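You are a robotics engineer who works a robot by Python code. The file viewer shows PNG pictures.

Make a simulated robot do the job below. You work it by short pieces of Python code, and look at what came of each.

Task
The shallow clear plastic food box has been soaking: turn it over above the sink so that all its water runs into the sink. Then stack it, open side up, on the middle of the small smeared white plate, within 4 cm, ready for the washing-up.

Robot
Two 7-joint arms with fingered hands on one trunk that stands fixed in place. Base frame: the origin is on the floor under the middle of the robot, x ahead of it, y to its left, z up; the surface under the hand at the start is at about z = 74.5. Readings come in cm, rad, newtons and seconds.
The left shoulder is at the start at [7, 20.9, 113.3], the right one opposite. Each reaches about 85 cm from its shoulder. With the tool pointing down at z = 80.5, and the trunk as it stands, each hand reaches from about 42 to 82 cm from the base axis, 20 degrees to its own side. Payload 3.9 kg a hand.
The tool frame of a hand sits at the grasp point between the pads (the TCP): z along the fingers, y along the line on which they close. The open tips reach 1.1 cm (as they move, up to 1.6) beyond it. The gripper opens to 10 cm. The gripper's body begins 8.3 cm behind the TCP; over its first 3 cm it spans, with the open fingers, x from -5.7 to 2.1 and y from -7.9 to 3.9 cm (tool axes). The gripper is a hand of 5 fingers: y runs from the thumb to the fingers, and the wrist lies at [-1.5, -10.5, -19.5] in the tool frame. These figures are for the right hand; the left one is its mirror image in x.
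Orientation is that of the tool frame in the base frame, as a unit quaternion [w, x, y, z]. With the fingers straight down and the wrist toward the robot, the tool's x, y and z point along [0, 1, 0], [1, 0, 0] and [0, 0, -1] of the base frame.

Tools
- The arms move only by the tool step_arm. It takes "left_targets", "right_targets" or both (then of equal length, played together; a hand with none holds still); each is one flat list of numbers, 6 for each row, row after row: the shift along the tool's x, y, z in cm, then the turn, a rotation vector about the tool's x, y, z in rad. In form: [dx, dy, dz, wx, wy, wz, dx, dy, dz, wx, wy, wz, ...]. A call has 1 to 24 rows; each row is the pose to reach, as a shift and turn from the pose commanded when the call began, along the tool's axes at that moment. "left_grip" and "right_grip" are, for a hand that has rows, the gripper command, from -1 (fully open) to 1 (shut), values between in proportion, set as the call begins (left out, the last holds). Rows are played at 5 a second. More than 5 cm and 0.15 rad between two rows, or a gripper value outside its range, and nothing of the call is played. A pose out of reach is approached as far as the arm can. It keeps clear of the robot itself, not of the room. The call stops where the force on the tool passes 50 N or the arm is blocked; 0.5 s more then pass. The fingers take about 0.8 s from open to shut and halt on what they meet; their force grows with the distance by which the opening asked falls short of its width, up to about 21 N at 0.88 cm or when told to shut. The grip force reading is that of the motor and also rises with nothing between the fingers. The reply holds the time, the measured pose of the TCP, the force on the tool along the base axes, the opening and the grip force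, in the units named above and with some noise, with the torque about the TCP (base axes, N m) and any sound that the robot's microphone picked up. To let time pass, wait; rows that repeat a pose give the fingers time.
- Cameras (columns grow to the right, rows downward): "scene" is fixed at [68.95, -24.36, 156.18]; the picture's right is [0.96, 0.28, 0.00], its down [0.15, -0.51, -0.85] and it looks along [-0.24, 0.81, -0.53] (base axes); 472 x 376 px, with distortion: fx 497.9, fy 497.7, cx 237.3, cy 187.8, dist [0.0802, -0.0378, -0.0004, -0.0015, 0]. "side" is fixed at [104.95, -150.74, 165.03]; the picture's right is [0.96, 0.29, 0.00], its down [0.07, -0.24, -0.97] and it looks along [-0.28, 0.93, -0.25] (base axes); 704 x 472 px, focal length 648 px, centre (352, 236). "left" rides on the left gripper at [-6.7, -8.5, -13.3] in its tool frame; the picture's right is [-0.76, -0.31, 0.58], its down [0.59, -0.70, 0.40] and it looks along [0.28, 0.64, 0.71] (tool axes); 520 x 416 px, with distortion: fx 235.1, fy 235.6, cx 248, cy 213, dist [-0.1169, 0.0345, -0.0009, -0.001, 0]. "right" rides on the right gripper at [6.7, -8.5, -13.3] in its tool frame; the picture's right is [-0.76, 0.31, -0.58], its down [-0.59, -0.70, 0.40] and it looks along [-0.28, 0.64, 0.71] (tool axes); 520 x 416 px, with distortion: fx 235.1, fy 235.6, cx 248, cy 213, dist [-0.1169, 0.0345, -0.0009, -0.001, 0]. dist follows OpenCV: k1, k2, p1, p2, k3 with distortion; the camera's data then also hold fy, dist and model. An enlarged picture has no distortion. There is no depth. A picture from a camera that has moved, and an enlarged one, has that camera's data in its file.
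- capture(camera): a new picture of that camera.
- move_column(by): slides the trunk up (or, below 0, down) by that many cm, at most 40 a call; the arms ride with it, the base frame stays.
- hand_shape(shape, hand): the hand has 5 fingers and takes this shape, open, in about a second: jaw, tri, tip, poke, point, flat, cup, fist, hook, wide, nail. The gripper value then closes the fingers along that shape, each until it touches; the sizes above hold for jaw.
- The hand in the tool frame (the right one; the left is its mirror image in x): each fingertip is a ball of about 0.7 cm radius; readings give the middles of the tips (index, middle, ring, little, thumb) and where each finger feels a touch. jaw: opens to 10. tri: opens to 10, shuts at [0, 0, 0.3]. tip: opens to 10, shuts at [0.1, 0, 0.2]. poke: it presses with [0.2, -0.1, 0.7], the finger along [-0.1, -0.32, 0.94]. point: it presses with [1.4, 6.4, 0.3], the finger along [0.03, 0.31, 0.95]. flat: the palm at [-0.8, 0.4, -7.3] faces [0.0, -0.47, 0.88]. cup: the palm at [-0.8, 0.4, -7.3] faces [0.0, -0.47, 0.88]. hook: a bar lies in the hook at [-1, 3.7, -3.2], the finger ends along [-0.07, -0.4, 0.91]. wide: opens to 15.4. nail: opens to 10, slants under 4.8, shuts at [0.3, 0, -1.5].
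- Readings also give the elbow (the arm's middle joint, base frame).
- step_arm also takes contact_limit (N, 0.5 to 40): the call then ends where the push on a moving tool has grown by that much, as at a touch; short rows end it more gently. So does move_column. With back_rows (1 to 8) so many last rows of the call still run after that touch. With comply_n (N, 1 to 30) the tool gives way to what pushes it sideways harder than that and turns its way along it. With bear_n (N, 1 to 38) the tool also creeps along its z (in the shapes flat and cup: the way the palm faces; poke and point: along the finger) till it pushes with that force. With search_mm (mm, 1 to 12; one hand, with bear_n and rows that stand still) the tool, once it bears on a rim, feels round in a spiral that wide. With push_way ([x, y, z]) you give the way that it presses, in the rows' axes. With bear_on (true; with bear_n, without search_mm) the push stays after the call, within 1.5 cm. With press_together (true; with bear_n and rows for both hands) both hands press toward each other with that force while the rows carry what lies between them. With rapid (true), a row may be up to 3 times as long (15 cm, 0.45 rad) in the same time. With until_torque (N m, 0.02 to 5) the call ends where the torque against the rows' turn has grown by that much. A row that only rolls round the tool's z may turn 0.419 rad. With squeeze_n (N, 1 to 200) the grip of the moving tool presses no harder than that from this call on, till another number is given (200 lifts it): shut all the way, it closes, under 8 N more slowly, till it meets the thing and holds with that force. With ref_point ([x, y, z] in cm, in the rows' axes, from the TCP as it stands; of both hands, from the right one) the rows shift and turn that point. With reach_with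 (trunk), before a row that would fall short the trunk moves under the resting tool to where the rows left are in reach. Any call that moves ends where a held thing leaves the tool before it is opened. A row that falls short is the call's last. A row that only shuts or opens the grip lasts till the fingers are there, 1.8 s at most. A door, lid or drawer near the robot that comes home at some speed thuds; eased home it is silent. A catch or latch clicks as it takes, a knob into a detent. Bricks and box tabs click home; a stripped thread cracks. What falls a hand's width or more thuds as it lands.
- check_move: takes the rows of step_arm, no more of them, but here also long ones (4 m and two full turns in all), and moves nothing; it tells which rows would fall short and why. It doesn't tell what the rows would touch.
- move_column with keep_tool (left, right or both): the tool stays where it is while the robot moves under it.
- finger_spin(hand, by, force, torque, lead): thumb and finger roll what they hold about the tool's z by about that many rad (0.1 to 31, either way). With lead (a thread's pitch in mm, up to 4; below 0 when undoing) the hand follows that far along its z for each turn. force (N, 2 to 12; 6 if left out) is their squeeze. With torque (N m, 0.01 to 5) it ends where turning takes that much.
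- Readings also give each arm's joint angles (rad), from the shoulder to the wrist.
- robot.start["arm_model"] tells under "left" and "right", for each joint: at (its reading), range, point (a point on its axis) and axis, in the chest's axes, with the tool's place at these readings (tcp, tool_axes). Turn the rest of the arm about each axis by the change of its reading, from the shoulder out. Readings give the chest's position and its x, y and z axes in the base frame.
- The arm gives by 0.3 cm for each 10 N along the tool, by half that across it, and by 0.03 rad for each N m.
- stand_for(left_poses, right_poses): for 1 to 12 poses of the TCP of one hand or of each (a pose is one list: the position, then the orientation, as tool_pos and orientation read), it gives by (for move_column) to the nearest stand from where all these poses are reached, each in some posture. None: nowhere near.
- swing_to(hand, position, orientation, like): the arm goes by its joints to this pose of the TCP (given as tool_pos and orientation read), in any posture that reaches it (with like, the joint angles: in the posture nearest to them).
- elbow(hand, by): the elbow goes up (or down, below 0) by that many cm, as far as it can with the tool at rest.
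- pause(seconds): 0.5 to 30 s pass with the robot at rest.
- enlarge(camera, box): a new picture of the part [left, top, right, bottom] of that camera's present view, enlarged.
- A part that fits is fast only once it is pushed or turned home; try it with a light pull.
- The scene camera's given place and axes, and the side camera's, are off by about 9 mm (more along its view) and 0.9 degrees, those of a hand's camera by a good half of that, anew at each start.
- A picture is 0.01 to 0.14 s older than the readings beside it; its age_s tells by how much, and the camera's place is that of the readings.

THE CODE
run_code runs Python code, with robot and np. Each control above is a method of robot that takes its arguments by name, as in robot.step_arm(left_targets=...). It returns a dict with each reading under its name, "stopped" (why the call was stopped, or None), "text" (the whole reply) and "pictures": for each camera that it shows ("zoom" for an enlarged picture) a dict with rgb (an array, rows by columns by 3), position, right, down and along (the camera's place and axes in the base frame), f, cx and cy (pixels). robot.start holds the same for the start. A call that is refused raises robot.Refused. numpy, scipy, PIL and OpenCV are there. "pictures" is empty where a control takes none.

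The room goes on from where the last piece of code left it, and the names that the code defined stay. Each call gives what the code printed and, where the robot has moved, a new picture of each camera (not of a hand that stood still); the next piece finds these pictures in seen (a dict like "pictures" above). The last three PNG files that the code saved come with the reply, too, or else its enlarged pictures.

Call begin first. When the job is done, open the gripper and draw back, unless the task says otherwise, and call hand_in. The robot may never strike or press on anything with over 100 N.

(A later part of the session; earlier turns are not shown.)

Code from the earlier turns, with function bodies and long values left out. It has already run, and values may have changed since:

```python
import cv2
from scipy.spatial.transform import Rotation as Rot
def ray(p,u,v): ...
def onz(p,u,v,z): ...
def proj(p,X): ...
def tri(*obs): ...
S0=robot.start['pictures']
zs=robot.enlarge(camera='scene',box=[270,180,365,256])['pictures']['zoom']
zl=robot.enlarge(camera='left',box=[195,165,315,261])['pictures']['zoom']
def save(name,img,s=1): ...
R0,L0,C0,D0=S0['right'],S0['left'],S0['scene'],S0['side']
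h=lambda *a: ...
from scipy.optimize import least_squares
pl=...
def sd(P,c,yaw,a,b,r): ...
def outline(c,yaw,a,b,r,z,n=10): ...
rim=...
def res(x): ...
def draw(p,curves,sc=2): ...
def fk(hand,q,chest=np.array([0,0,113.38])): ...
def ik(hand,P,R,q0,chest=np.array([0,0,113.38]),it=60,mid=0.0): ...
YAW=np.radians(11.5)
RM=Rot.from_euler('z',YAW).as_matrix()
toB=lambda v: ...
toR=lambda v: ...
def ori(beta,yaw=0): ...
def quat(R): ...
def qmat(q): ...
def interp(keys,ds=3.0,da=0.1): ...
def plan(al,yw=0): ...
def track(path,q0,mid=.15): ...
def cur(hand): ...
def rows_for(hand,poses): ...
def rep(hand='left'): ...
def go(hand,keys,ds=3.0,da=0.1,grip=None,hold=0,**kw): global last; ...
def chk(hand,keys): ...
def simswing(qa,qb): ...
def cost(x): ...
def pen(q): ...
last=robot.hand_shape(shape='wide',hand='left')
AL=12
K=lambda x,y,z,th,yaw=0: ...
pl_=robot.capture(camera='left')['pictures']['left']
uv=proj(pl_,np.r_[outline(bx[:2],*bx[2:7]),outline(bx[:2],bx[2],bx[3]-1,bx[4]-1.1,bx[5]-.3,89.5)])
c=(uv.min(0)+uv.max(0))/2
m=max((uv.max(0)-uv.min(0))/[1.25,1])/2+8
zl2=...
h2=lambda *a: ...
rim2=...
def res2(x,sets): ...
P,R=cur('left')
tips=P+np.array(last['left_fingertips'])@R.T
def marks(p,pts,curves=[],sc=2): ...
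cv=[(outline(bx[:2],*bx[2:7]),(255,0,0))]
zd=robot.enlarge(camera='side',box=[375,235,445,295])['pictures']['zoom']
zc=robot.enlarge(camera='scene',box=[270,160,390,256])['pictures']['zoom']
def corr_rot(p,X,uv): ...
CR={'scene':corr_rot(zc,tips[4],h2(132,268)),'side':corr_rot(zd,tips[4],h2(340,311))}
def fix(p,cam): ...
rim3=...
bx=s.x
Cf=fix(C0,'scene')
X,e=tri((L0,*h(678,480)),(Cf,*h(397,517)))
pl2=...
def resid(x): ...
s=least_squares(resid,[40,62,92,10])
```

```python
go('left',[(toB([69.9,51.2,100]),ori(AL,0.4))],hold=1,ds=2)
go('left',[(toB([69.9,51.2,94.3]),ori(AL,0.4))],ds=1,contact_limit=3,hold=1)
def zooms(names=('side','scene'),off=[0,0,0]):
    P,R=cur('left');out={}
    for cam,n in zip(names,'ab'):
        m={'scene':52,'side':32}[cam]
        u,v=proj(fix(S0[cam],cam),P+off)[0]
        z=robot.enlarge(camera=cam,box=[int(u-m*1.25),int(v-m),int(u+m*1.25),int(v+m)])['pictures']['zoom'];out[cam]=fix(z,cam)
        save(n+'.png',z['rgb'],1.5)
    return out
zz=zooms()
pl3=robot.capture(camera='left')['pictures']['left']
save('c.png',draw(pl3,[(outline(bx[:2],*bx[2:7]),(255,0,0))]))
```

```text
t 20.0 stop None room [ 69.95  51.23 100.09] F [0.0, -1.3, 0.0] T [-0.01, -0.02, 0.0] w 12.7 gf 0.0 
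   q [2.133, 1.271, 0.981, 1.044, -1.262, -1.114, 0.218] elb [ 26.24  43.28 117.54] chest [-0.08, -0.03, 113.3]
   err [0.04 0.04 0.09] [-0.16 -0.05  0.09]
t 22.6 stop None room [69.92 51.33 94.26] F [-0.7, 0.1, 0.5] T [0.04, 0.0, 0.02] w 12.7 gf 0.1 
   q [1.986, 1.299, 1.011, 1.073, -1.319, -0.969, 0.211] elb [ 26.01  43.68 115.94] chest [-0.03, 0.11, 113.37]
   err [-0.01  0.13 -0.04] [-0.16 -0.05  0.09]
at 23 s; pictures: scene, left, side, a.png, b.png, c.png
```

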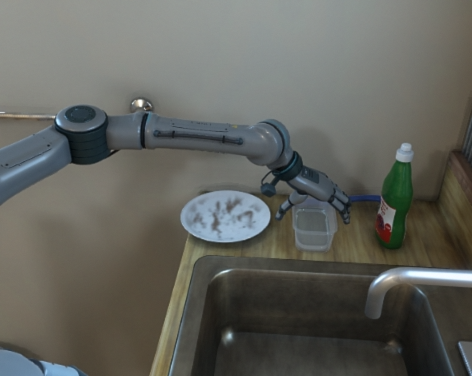

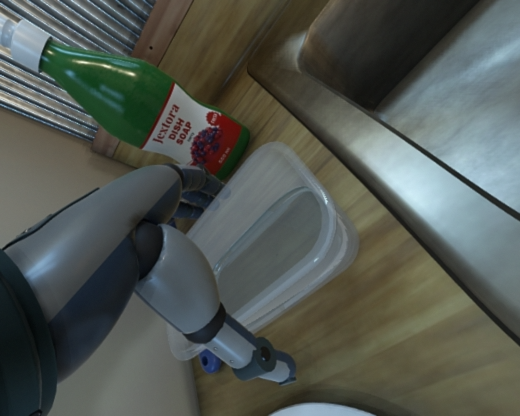

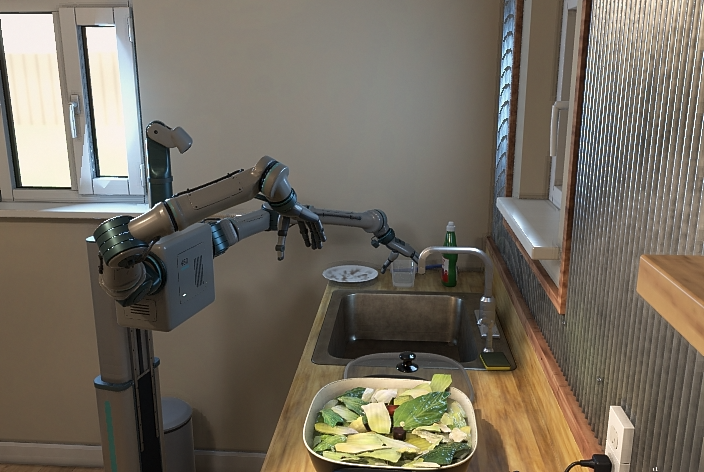

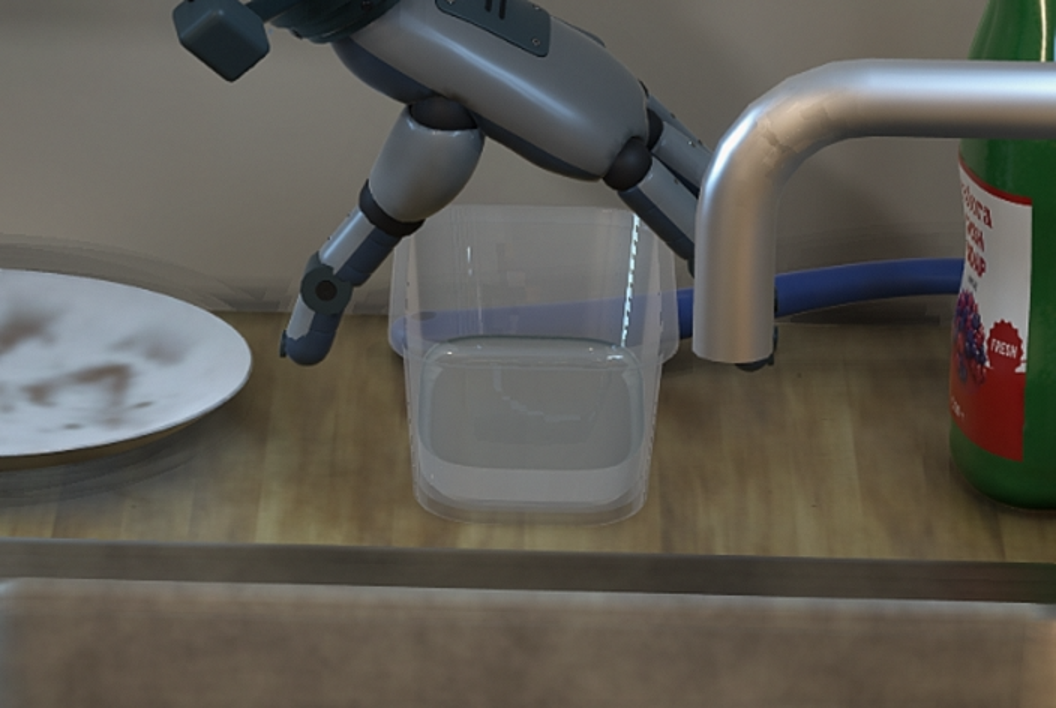

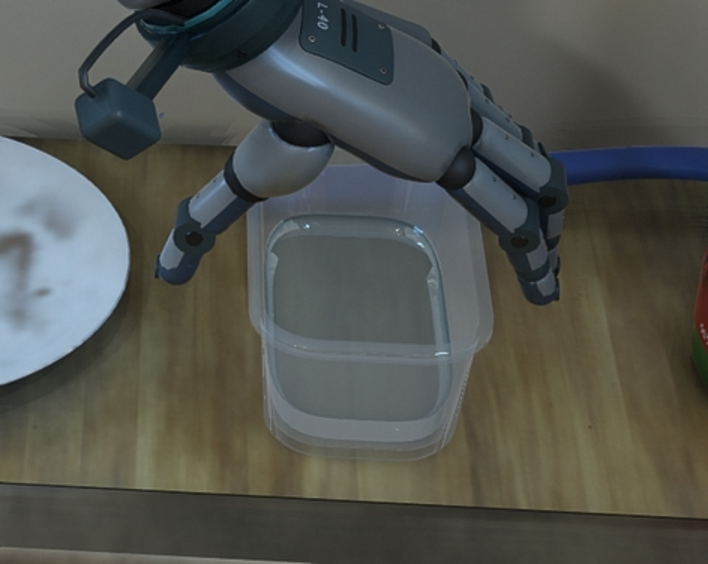

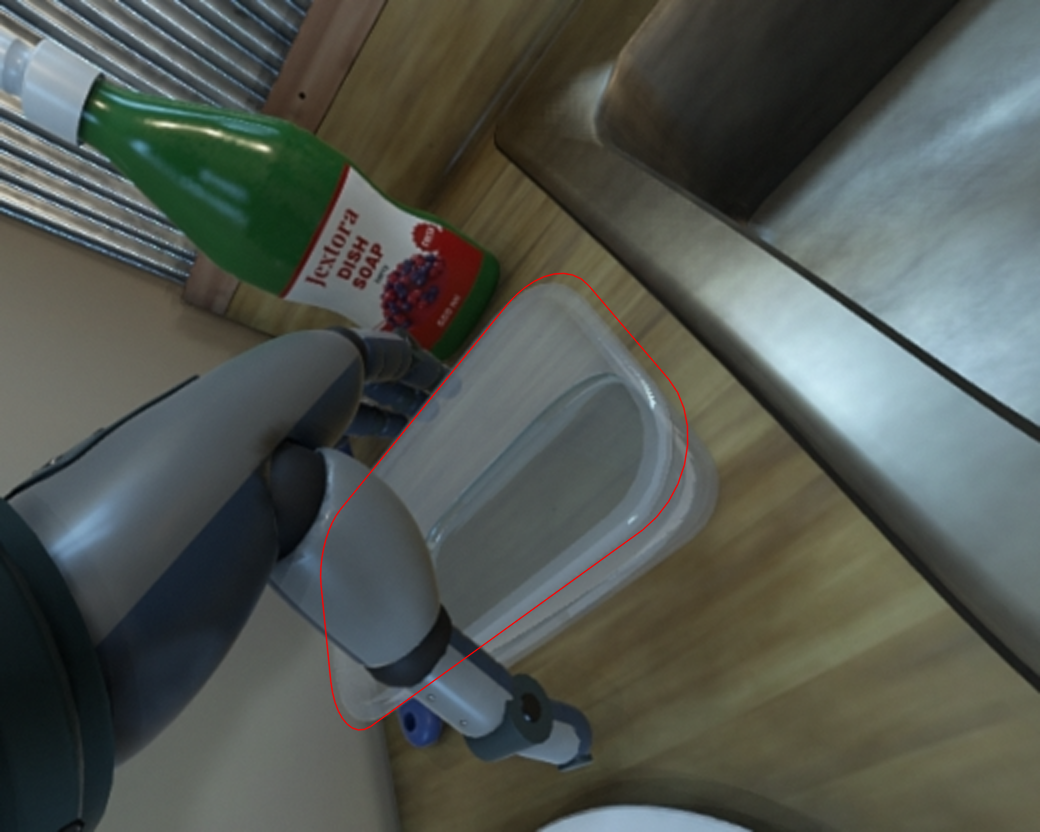

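```python
G=(toB([69.95,51.2,94.3]),ori(AL,0.4))
go('left',[G],grip=-0.25,hold=3)
go('left',[G],grip=1,hold=8,squeeze_n=5);print(last['text'])
go('left',[G],grip=1,hold=4,squeeze_n=12);print(last['text'])
zz=zooms()
```

```text
t 23.9 stop None room [69.95 51.11 94.47] F [-1.5, 0.6, 5.7] T [-0.05, -0.1, 0.01] w 9.03 gf 7.2 
   q [1.991, 1.299, 1.007, 1.08, -1.332, -0.97, 0.222] elb [ 26.3   43.52 116.03] chest [-0.04, -0.03, 113.29]
   err [ 0.02 -0.09  0.17] [0.08 0.04 0.19]
t 25.8 stop None room [70.01 51.06 94.4 ] F [1.0, 1.2, 5.9] T [-0.06, -0.01, -0.01] w 10.03 gf 5.0 
   q [1.986, 1.293, 1.007, 1.072, -1.326, -0.965, 0.215] elb [ 26.21  43.5  116.27] chest [-0.02, -0.04, 113.28]
   err [ 0.09 -0.13  0.1 ] [ 0.1  -0.12  0.17]
t: 25.8
left_tool_pos: [58.43, 63.99, 94.4]
left_orientation: [-0.081, 0.625, 0.773, 0.067]
left_contact_force: [1.0, 1.2, 5.9]
left_mean force: [0.82, 0.28, 5.95]
left_torque: [-0.06, -0.01, -0.01]
left_grip_width: 10.03
left_grip_force: 5.0
left_shape: wide
left_fingertips: [[-0.56, 5.42, -0.02], [1.13, 4.98, 0.43], [2.7, 4.71, 0.09], [4.25, 4.56, -1.73], [0.05, -5.97, 0.14]]
left_touch: [[-0.82, 3.88, -2.83], -, -, -, [-0.08, -5.15, -2.64]]
left_joint angles: [1.986, 1.293, 1.007, 1.072, -1.326, -0.965, 0.215]
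left_elbow: [17.01, 47.85, 116.27]
right_tool_pos: [48.01, -10.22, 122.06]
right_orientation: [0.001, 0.147, 0.989, 0.003]
right_contact_force: [0.4, -0.1, -0.5]
right_mean force: [0.09, 0.06, 0.01]
right_torque: [0.02, -0.06, 0.0]
right_grip_width: 9.98
right_grip_force: 0.1
right_shape: jaw
right_fingertips: [[0.55, 5.49, 0.04], [-1.09, 5.71, 0.38], [-2.78, 5.73, -0.02], [-4.34, 5.34, -2.13], [-0.05, -5.81, 0.32]]
right_joint angles: [2.473, 0.82, 1.194, 1.578, -0.183, -1.564, -0.07]
right_elbow: [21.42, -39.94, 129.92]
left joints allow a turn about the tool's z of: [0.524, -1.745]
trunk travel left (down, up): [-77.5, 6.5]
chest position: [-0.02, -0.04, 113.28]
chest axes: [[1.0, 0.0, 0.0006], [0.0, 1.0, 0.0007], [-0.0006, -0.0007, 1.0]]
t 27.0 stop None room [69.94 51.24 94.48] F [-1.0, -2.9, 7.4] T [-0.02, 0.17, -0.03] w 9.03 gf 11.7 
   q [1.984, 1.293, 1.011, 1.063, -1.304, -0.972, 0.19] elb [ 26.21  43.5  116.27] chest [-0.06, -0.06, 113.35]
   err [-0.02  0.03  0.18] [-0.11  0.25 -0.36]
t: 27.0
left_tool_pos: [58.32, 64.15, 94.48]
left_orientation: [-0.082, 0.629, 0.77, 0.064]
left_contact_force: [-1.0, -2.9, 7.4]
left_mean force: [-0.87, -1.55, 7.22]
left_torque: [-0.02, 0.17, -0.03]
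left_grip_width: 9.03
left_grip_force: 11.7
left_shape: wide
left_fingertips: [[-0.62, 5.43, -0.01], [1.04, 4.67, 0.42], [2.73, 4.56, 0.05], [4.25, 4.56, -1.73], [-0.15, -5.43, 0.18]]
left_touch: [[-0.77, 4.14, -2.82], -, [2.74, 3.99, -1.71], [4.34, 3.98, -1.81], [-0.07, -4.9, -2.74]]
left_joint angles: [1.984, 1.293, 1.011, 1.063, -1.304, -0.972, 0.19]
left_elbow: [17.01, 47.85, 116.27]
right_tool_pos: [47.79, -10.19, 122.19]
right_orientation: [0.001, 0.147, 0.989, 0.003]
right_contact_force: [1.0, 0.8, 0.8]
right_mean force: [-0.2, 0.13, 0.33]
right_torque: [0.01, 0.0, 0.0]
right_grip_width: 9.98
right_grip_force: 0.1
right_shape: jaw
right_fingertips: [[0.55, 5.49, 0.04], [-1.09, 5.71, 0.38], [-2.78, 5.73, -0.02], [-4.34, 5.34, -2.13], [-0.05, -5.81, 0.32]]
right_joint angles: [2.473, 0.82, 1.194, 1.578, -0.183, -1.564, -0.07]
right_elbow: [21.42, -39.94, 129.92]
left joints allow a turn about the tool's z of: [0.524, -1.745]
trunk travel left (down, up): [-77.5, 6.5]
chest position: [-0.06, -0.06, 113.35]
chest axes: [[1.0, 0.0, 0.0011], [0.0, 1.0, 0.0012], [-0.0011, -0.0012, 1.0]]
at 27 s; pictures: scene, left, side, a.png, b.png
```

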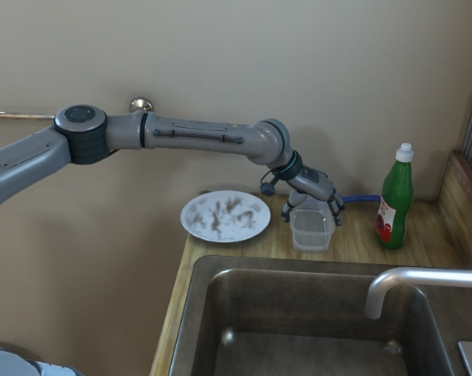

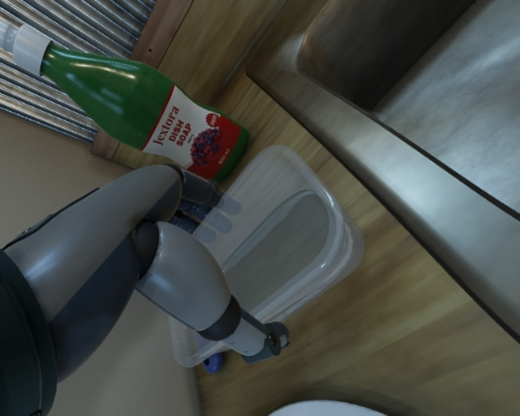

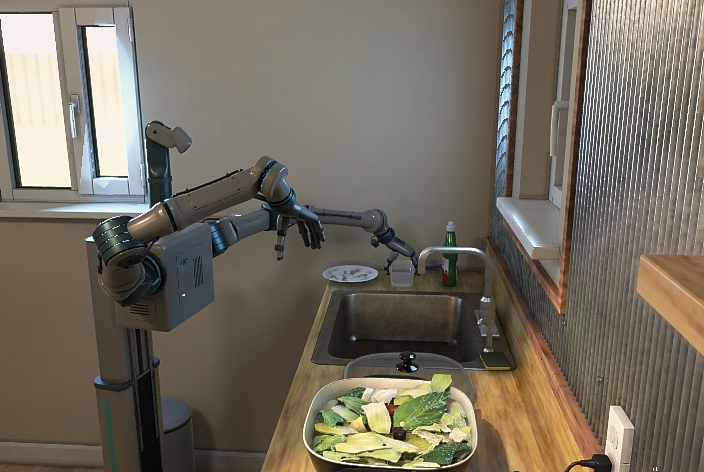

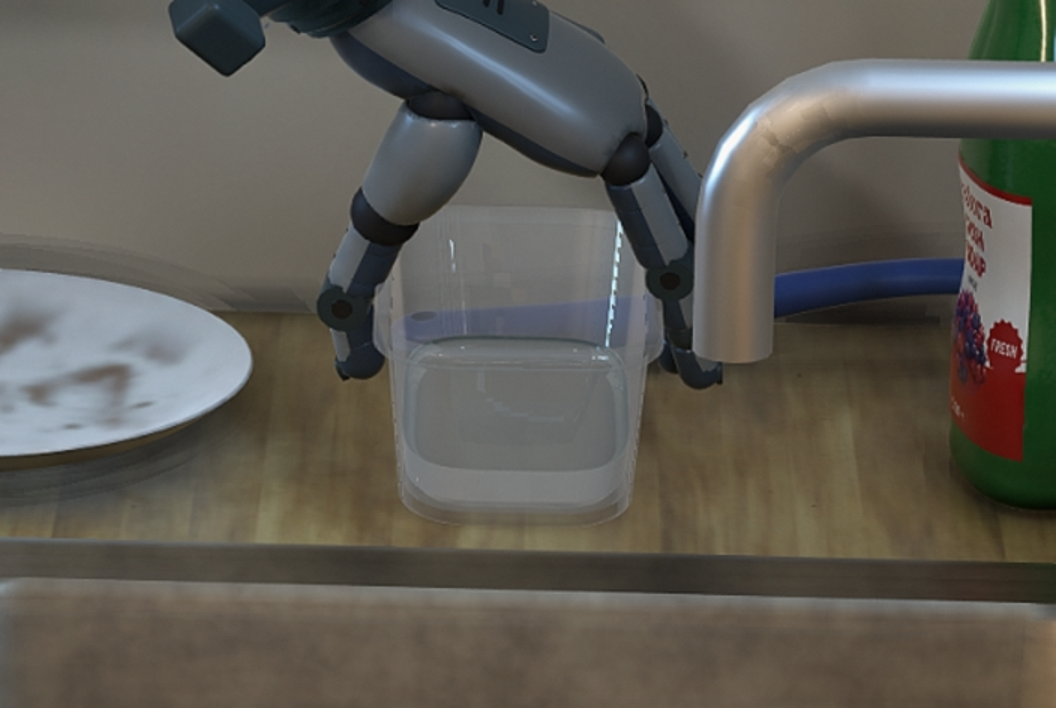

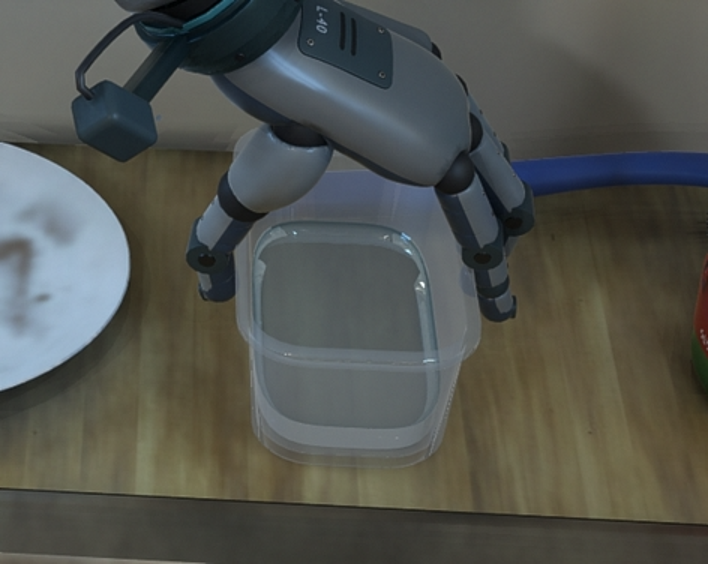

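```python
def touch():
    print('   touch',last.get('left_touch'),'meanF',last.get('left_mean force'),[l for l in last['text'].split('\n') if 'sound' in l.lower() or 'hear' in l.lower()])
pre=robot.capture(camera='left')['pictures']['left']
go('left',[(toB([69.95,51.2,96.0]),ori(AL,0.4))],ds=.4,hold=6);touch()
last=robot.pause(seconds=1.5);rep();touch()
zz=zooms()
post=robot.capture(camera='left')['pictures']['left']
save('c.png',np.hstack([pre['rgb'][110:400,130:400],post['rgb'][110:400,130:400]]),2)
```

```text
t 29.1 stop None room [70.09 51.28 95.45] F [0.2, 0.2, -2.1] T [0.01, -0.01, 0.0] w 8.86 gf 12.6 
   q [2.012, 1.297, 1.011, 1.068, -1.312, -0.997, 0.206] elb [ 26.3   43.84 116.25] chest [-0.06, 0.06, 113.35]
   err [ 0.12  0.1  -0.55] [-0.07 -0.12  0.09]
   touch [[-0.82, 3.86, -2.73], None, [2.73, 3.9, -1.49], [4.28, 3.9, -1.69], [-0.04, -5.11, -2.02]] meanF [-0.19, -0.06, -1.93] []
t 30.6 stop None room [70.09 51.28 95.45] F [0.6, -1.1, -1.6] T [-0.02, -0.03, 0.04] w 9.03 gf 12.1 
   q [2.012, 1.297, 1.011, 1.068, -1.312, -0.997, 0.206] elb [ 26.3   43.84 116.25] chest [-0.06, 0.07, 113.35]
   touch [[-0.81, 3.96, -2.78], None, [2.81, 3.9, -1.38], [4.32, 3.9, -1.45], [0.03, -5.11, -1.91]] meanF [0.07, -0.06, -1.97] []
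at 31 s; pictures: scene, left, side, a.png, b.png, c.png
```

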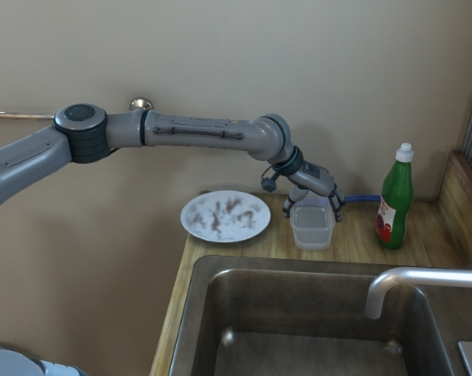

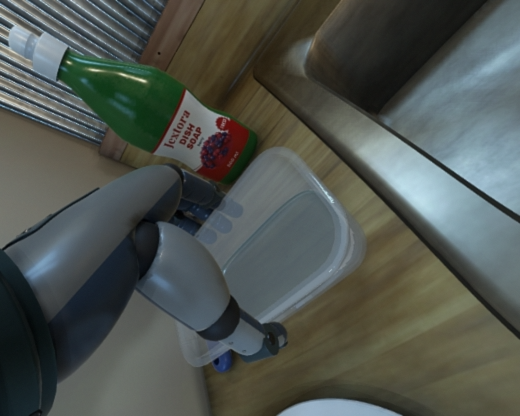

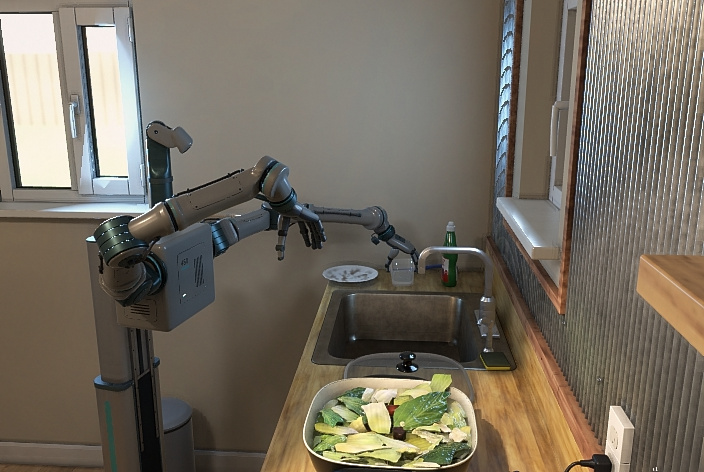

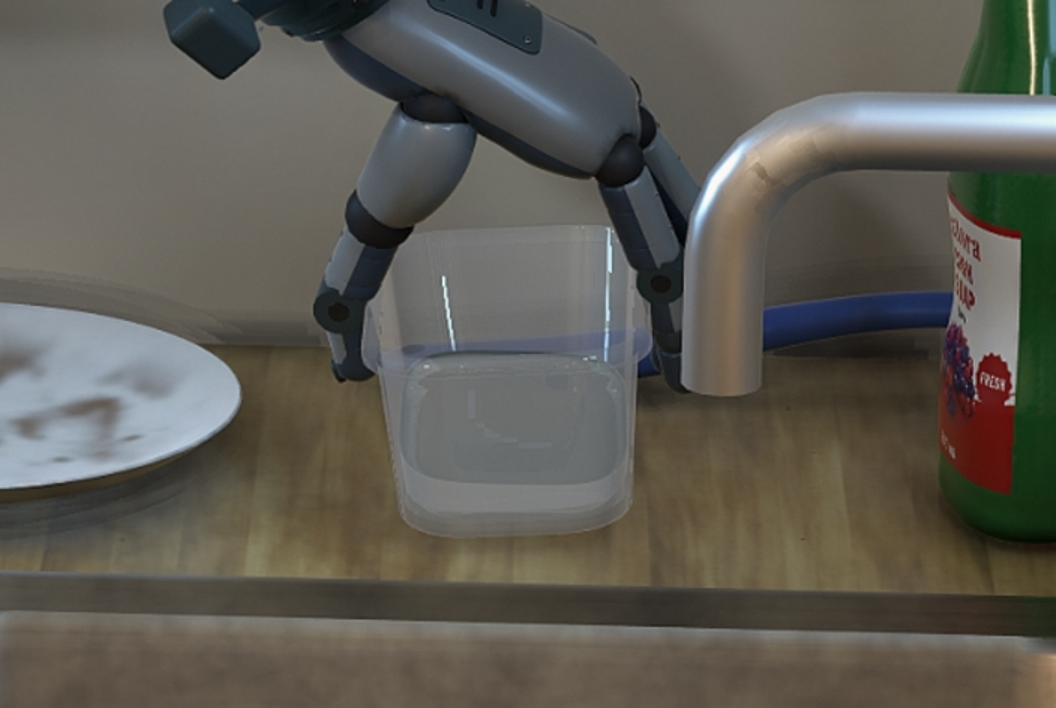

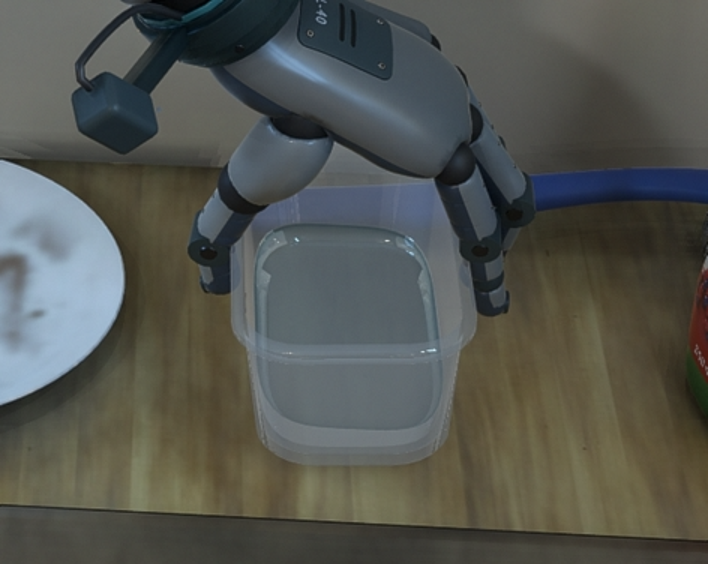

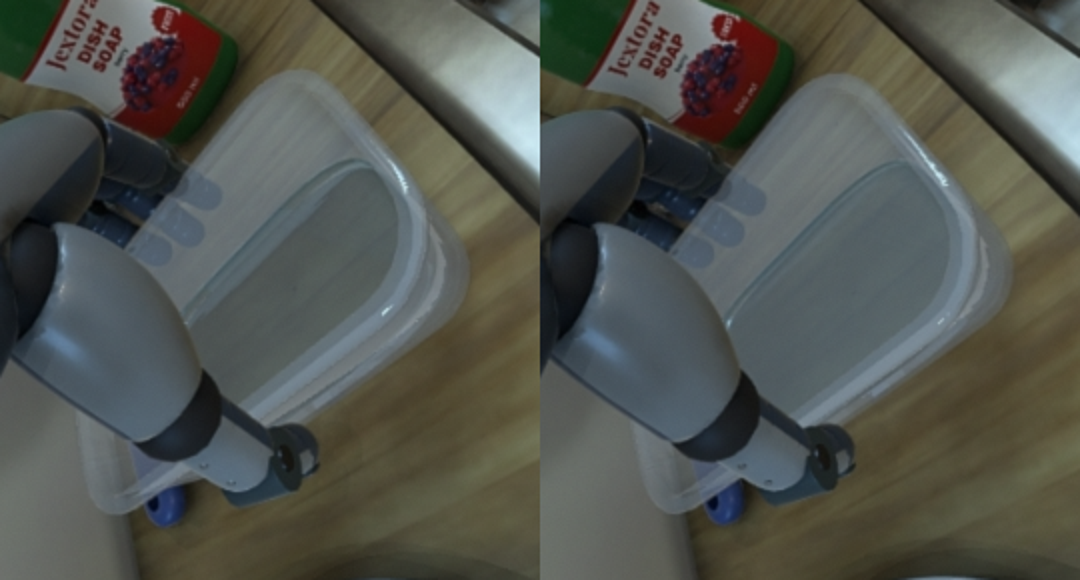

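```python
def oriR(th,roll=0,yaw=0.4):
    # roll about the box's long axis (room y at th=0), then pitch
    return Rot.from_euler('z',YAW+np.radians(yaw)).as_matrix()@Rot.from_euler('x',-th,degrees=True).as_matrix()@Rot.from_euler('y',roll,degrees=True).as_matrix()@RM.T@ori(AL)
print(np.abs(oriR(30,0,0)-ori(AL-30)).max())
go('left',[(toB([70.05,51.25,95.5]),oriR(0))],hold=5,grip=1,squeeze_n=16);touch()
go('left',[(toB([70.05,51.0,97.0]),oriR(0,3)),(toB([70.05,51.0,98.0]),oriR(14,3))],ds=.4,da=.025,hold=4);touch()
last=robot.pause(seconds=2);rep();touch()
zz=zooms()
post2=robot.capture(camera='left')['pictures']['left']
save('c.png',np.hstack([post['rgb'][110:400,130:400],post2['rgb'][110:400,130:400]]),2)
```

```text
4.440892098500626e-16
t 32.0 stop None room [69.98 51.23 95.66] F [0.7, 0.4, -1.7] T [0.01, 0.0, 0.01] w 8.9 gf 16.2 
   q [2.018, 1.3, 1.011, 1.075, -1.318, -1.0, 0.213] elb [ 26.25  43.58 116.63] chest [-0.05, 0.07, 113.35]
   err [-0.07 -0.04  0.16] [-0.07 -0.12  0.09]
   touch [[-0.76, 3.97, -2.82], None, [2.87, 3.91, -1.5], [4.32, 3.87, -1.49], [0.06, -5.1, -1.96]] meanF [0.05, -0.1, -2.11] []
t 35.7 stop None room [70.19 51.19 97.94] F [0.8, 0.3, -1.9] T [-0.04, -0.01, -0.01] w 8.92 gf 16.6 
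   q [1.929, 1.176, 1.108, 0.738, -0.846, -1.203, 0.005] elb [ 29.01  41.26 117.38] chest [-0.06, 0.07, 113.35]
   err [ 0.09  0.22 -0.06] [ 0.41  0.17 -0.11]
   touch [[-0.79, 3.91, -2.71], None, [2.85, 3.92, -1.39], [4.26, 3.88, -1.48], [-0.05, -5.08, -1.91]] meanF [0.23, 0.09, -2.02] []
t 37.8 stop None room [70.19 51.19 97.95] F [-0.3, -0.6, -1.7] T [0.01, -0.04, -0.01] w 8.87 gf 16.4 
   q [1.929, 1.176, 1.108, 0.738, -0.848, -1.203, 0.005] elb [ 29.01  41.26 117.38] chest [-0.06, 0.07, 113.35]
   touch [[-0.79, 3.9, -2.84], None, [2.81, 3.81, -1.53], [4.21, 3.91, -1.5], [-0.01, -5.12, -1.85]] meanF [0.01, -0.05, -1.75] []
at 38 s; pictures: scene, left, side, a.png, b.png, c.png
```

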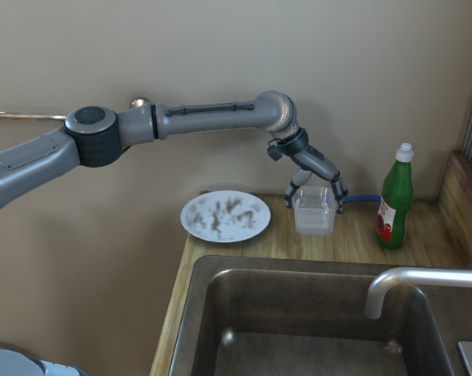

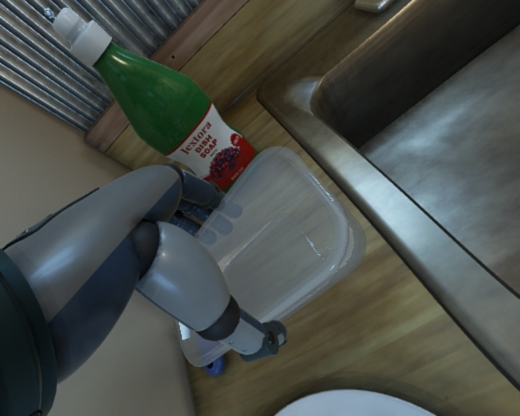

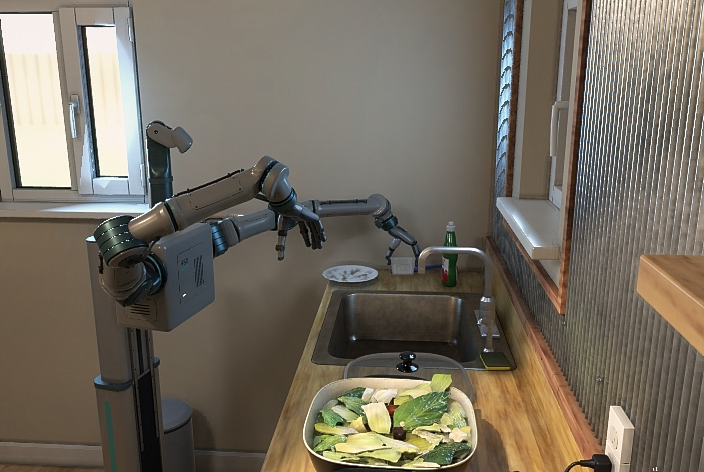

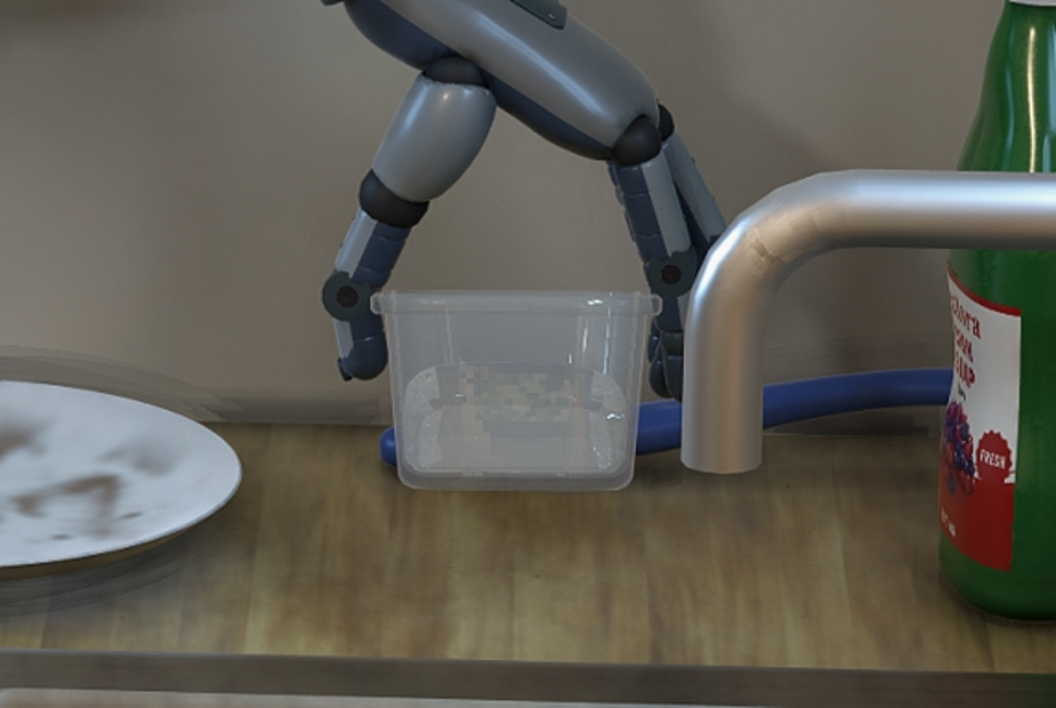

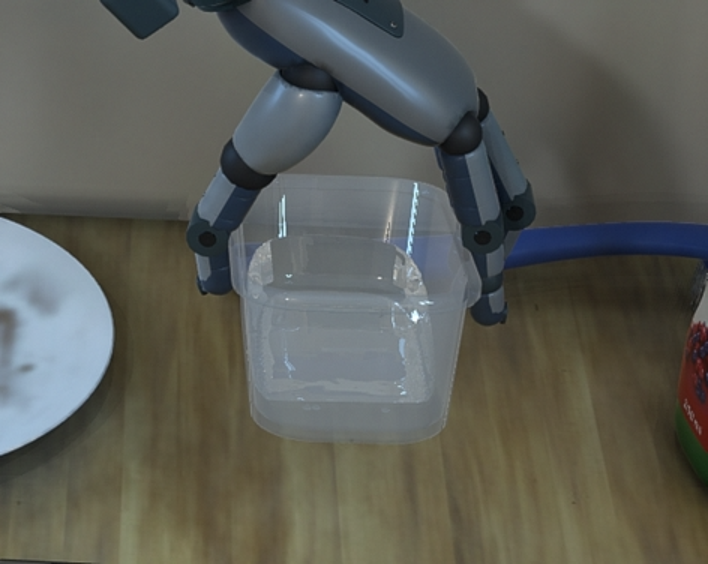

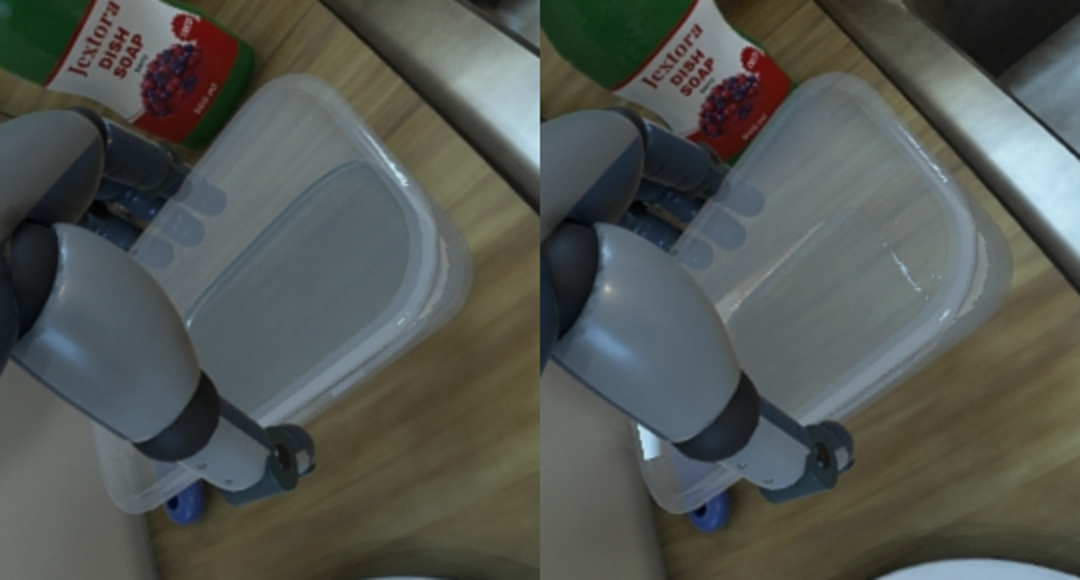

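```python
def smooth(hand,P1,R1,n,**kw):
    global last
    P0,Ra=cur(hand);rv=Rot.from_matrix(Ra.T@R1).as_rotvec()
    ss=(1-np.cos(np.pi*np.arange(1,n+1)/n))/2
    last=robot.step_arm(**{hand+'_targets':rows_for(hand,[(P0+(P1-P0)*s_,Ra@Rot.from_rotvec(rv*s_).as_matrix()) for s_ in ss])},**kw)
    if last['stopped']:print(last['text'])
    rep(hand);P,R=cur(hand);print('   err',P-P1,np.degrees(Rot.from_matrix(R@R1.T).as_rotvec()))
    return not last['stopped']
ok=smooth('left',toB([69.5,50,100]),oriR(0,3),12)
if ok: ok=smooth('left',toB([62,19,99.5]),oriR(0,3),24)
last=robot.pause(seconds=1.5);touch()
KK=lambda x,y,z,th:(toB([x,y,z]),oriR(th,3))
chk('left',[KK(62,19,97,30),KK(62,20,97.5,60),KK(62,21,99,90),KK(62,21,106,120),KK(62,23,115,150),KK(62,24,121,180)])
Q,E=track(interp([cur('left'),KK(62,19,97,30),KK(62,20,97.5,60),KK(62,21,99,90),KK(62,21,106,120),KK(62,23,115,150),KK(62,24,121,180)],5,.26),np.array(last['left_joint angles']),mid=0)
for q,e in zip(Q,E):
    p,r,pts,_=fk('left',q);print(q,round(e,3),'wrist',toR(pts[5]),'elb',toR(pts[3]))
```

```text
t 40.5 stop None room [ 69.46  49.79 100.01] F [-0.4, -0.2, -1.5] T [0.0, -0.03, 0.04] w 8.79 gf 16.2 
   q [2.126, 1.26, 0.998, 1.065, -1.251, -1.194, 0.267] elb [ 26.9   42.89 118.18] chest [-0.05, 0.06, 113.35]
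   err [ 0.   -0.21  0.01] [-0.43  0.13 -0.04]
t 45.6 stop None room [61.93 19.09 99.47] F [-0.9, -0.3, -0.9] T [-0.02, 0.01, 0.0] w 8.78 gf 15.7 
   q [2.257, 1.087, 0.942, 1.871, -1.445, -1.51, 1.367] elb [ 28.63  40.49 121.66] chest [-0.03, 0.12, 113.1]
   err [-0.09  0.07 -0.03] [0.22 0.19 0.02]
   touch [[-0.8, 3.86, -2.82], None, [2.7, 3.92, -1.32], [4.28, 3.96, -1.38], [-0.02, -5.12, -1.9]] meanF [-0.2, 0.04, -2.03] []
every row is in reach
left fingertips at the last pose, as now bent (base frame): [[60.8, 37.3, 121.3], [60.6, 35.6, 121.3], [60.9, 34.2, 120.7], [61.1, 33.0, 118.7], [50.9, 34.7, 120.9]]
[ 2.25  1.09  0.94  1.88 -1.46 -1.5   1.37] 0.0 wrist [ 52.38  16.37 119.32] elb [ 28.72  40.41 121.74]
[ 2.23  1.2   0.96  1.89 -1.46 -1.36  1.3 ] 0.0 wrist [ 52.4   19.86 118.68] elb [ 27.1   42.27 119.84]
[ 2.2   1.3   0.98  1.88 -1.43 -1.2   1.21] 0.0 wrist [ 52.42  23.32 117.41] elb [ 25.46  43.73 118.01]
[ 2.16  1.38  0.99  1.87 -1.37 -1.04  1.09] 0.0 wrist [ 52.44  26.65 115.54] elb [ 23.93  44.81 116.41]
[ 2.12  1.45  1.    1.84 -1.24 -0.91  0.94] 0.0 wrist [ 52.42  30.08 114.08] elb [ 22.41  45.63 115.12]
[ 2.09  1.51  1.    1.8  -1.04 -0.79  0.74] 0.001 wrist [ 52.4   33.19 112.12] elb [ 21.23  46.15 114.15]
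[ 2.04  1.54  0.99  1.75 -0.75 -0.71  0.49] 0.001 wrist [ 52.38  35.88 109.7 ] elb [ 20.47  46.44 113.48]
[ 1.99  1.55  0.98  1.7  -0.4  -0.68  0.22] 0.001 wrist [ 52.36  38.09 107.25] elb [ 20.15  46.54 113.11]
[ 1.94  1.54  0.95  1.64 -0.01 -0.71 -0.05] 0.001 wrist [ 52.36  39.77 104.51] elb [ 20.3   46.49 112.93]
[ 1.88  1.52  0.92  1.59  0.37 -0.81 -0.25] 0.001 wrist [ 52.35  40.85 101.59] elb [ 20.93  46.27 112.86]
[ 1.84  1.5   0.93  1.57  0.64 -0.91 -0.32] 0.0 wrist [ 52.36  40.99 100.42] elb [ 21.31  46.12 112.81]
[ 1.79  1.48  0.93  1.56  0.88 -1.01 -0.35] 0.0 wrist [52.36 40.53 99.29] elb [ 21.82  45.93 112.76]
[ 1.75  1.46  0.95  1.57  1.1  -1.11 -0.37] 0.0 wrist [52.37 39.47 98.28] elb [ 22.41  45.68 112.69]
[ 1.73  1.45  0.97  1.59  1.28 -1.2  -0.34] 0.0 wrist [52.38 38.52 98.18] elb [ 22.64  45.58 112.65]
[ 1.71  1.44  1.    1.62  1.46 -1.27 -0.32] 0.0 wrist [52.4  37.05 98.41] elb [ 22.9   45.46 112.65]
[ 1.7   1.43  1.03  1.66  1.63 -1.33 -0.3 ] 0.0 wrist [52.42 35.13 99.05] elb [ 23.2   45.33 112.7 ]
[ 1.67  1.4   1.06  1.7   1.83 -1.42 -0.3 ] 0.0 wrist [52.44 32.51 99.17] elb [ 24.03  44.93 112.69]
[ 1.65  1.37  1.11  1.75  2.02 -1.51 -0.28] 0.0 wrist [52.46 29.61 99.84] elb [ 24.93  44.45 112.7 ]
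[ 1.63  1.33  1.16  1.79  2.21 -1.6  -0.27] 0.0 wrist [ 52.48  26.52 101.09] elb [ 25.91  43.89 112.75]
at 47 s; pictures: scene, left, side
```

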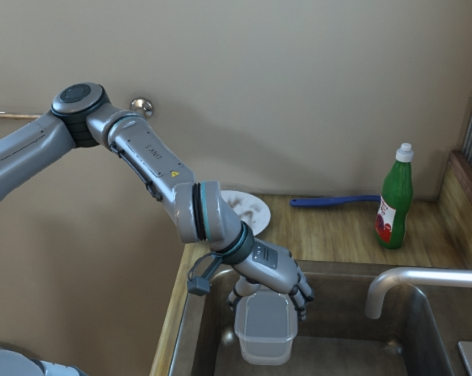

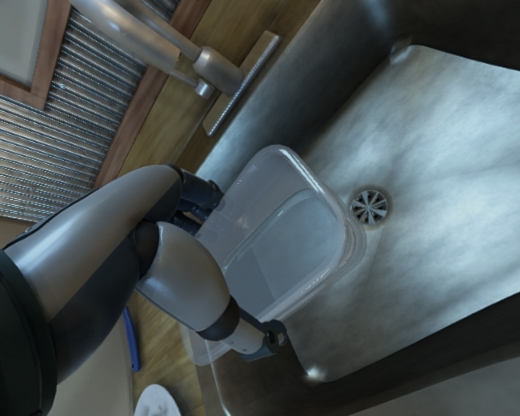

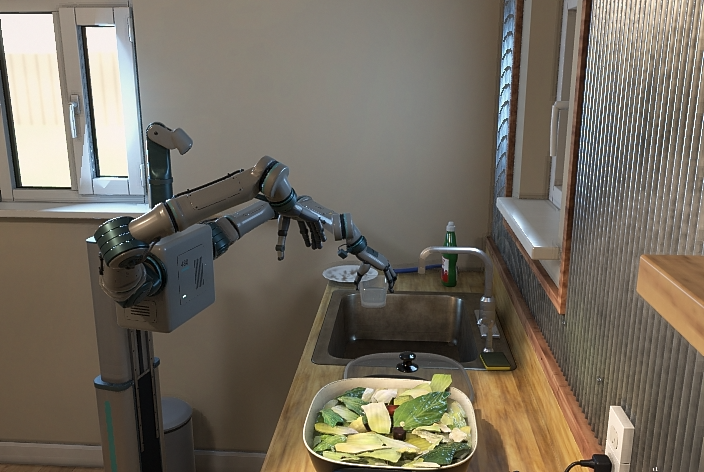

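```python
ok=smooth('left',*KK(62,17,96,25),16)
if ok:
    go('left',[KK(62,18,97,50)],ds=1,da=.025,hold=3);touch()
    zz=zooms(off=[0,0,-5])
    save('c.png',robot.capture(camera='right')['pictures']['right']['rgb'][20:260,120:400],3)
```

```text
t 50.5 stop None room [61.82 17.05 95.82] F [0.1, 0.4, -0.8] T [0.01, 0.0, 0.01] w 8.88 gf 16.1 
   q [2.166, 1.292, 0.955, 1.892, -1.456, -1.075, 1.22] elb [ 25.51  43.81 117.46] chest [-0.03, 0.13, 113.1]
   err [-0.19  0.01 -0.18] [-0.18  0.04  0.  ]
t 54.8 stop None room [62.17 17.99 97.08] F [-0.5, 0.2, -1.5] T [0.0, 0.0, 0.02] w 8.92 gf 16.6 
   q [2.101, 1.47, 0.976, 1.812, -1.072, -0.764, 0.787] elb [ 22.14  45.77 114.37] chest [-0.03, 0.11, 113.1]
   err [0.17 0.02 0.08] [ 0.01 -0.01 -0.31]
   touch [[-0.8, 3.97, -2.88], None, [2.77, 3.86, -1.37], [4.34, 3.93, -1.4], [0.06, -5.09, -1.74]] meanF [-0.32, 0.09, -1.24] []
Traceback (most recent call last):
  File "code23", line 4, in <module>
    zz=zooms(off=[0,0,-5])
  File "code18", line 8, in zooms
    z=robot.enlarge(camera=cam,box=[int(u-m*1.25),int(v-m),int(u+m*1.25),int(v+m)])['pictures']['zoom'];out[cam]=fix(z,cam)
      ~~~~~~~~~~~~~^^^^^^^^^^^^^^^^^^^^^^^^^^^^^^^^^^^^^^^^^^^^^^^^^^^^^^^^^^^^^^^^
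Refused: 400 is not a number from 0 to 376
at 56 s; pictures: scene, left, side, a.png
```

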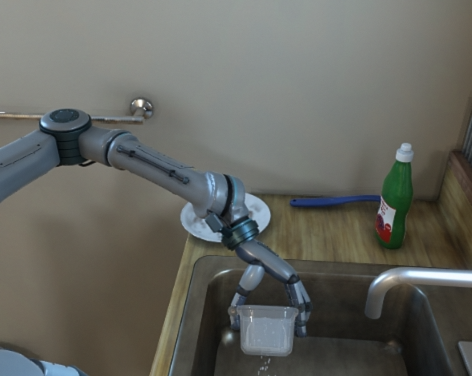

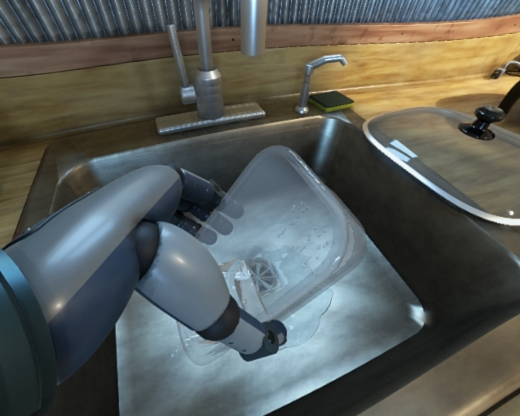

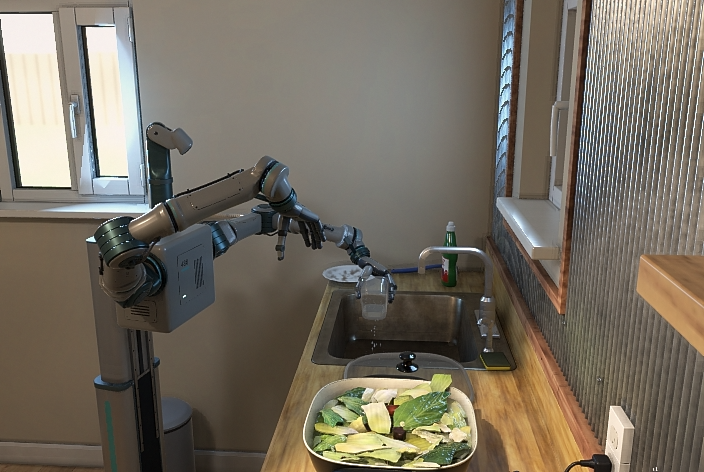

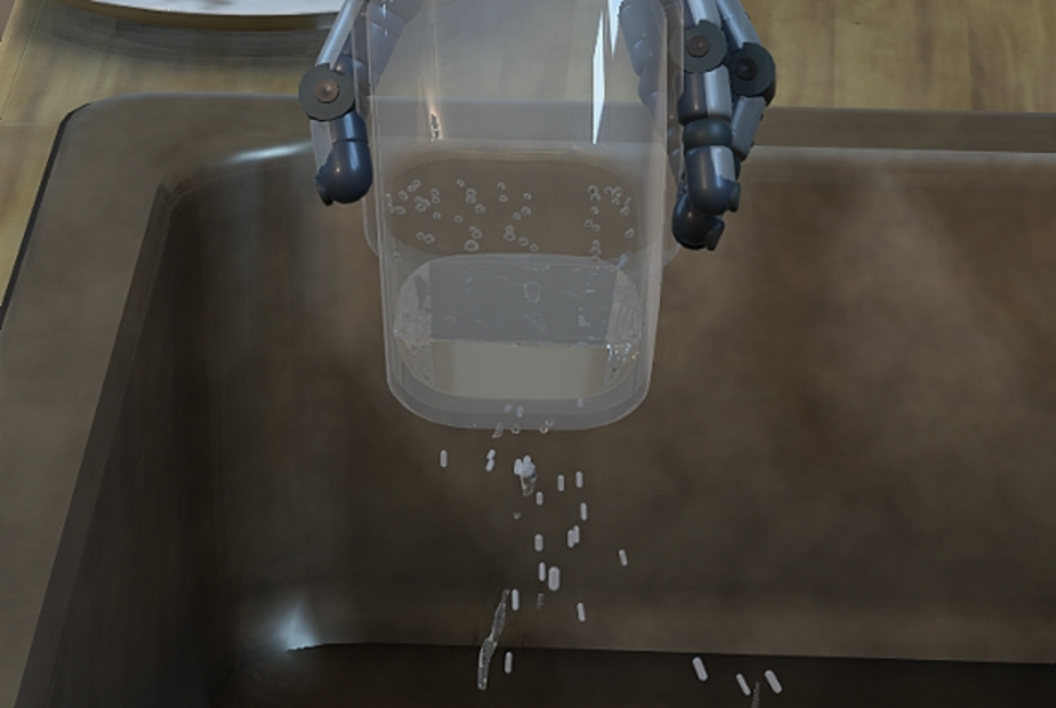

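```python
def zoomat(cam,X,m,name,sc=1.5):
    p=robot.capture(camera=cam)['pictures'][cam]
    if cam in CR:p=fix(p,cam)
    H,Wd=p['rgb'].shape[:2];u,v=proj(p,X)[0];mw=m*Wd/H
    u=np.clip(u,mw,Wd-mw);v=np.clip(v,m,H-m)
    z=robot.enlarge(camera=cam,box=[int(u-mw),int(v-m),int(u+mw),int(v+m)])['pictures']['zoom']
    save(name,z['rgb'],sc);return fix(z,cam) if cam in CR else z
go('left',[KK(62,19,98.5,75),KK(62,19,101.5,90),KK(62,19,106.5,105)],ds=1,da=.028,hold=3);touch()
last=robot.pause(seconds=3);touch()
P,R=cur('left')
_=zoomat('side',P+[0,0,-4],40,'a.png');_=zoomat('right',P,45,'b.png')
```

```text
t 66.8 stop None room [ 61.94  18.92 106.47] F [0.6, 0.3, -0.9] T [0.02, 0.0, -0.03] w 8.69 gf 16.1 
   q [1.915, 1.534, 0.963, 1.665, 0.614, -0.822, -0.25] elb [ 20.73  46.43 112.58] chest [-0.04, 0.12, 113.1]
   err [-0.05 -0.09 -0.03] [ 0.01 -0.31  0.03]
   touch [[-0.81, 3.83, -2.56], None, [2.83, 3.76, -1.4], [4.33, 3.76, -1.47], [-0.06, -5.27, -1.81]] meanF [0.31, 0.19, -0.87] []
   touch [[-0.78, 3.89, -2.54], None, [2.86, 3.82, -1.41], [4.37, 3.81, -1.49], [0.02, -5.13, -1.81]] meanF [-0.08, 0.13, -0.8] []
at 70 s; pictures: scene, left, side, a.png, b.png
```

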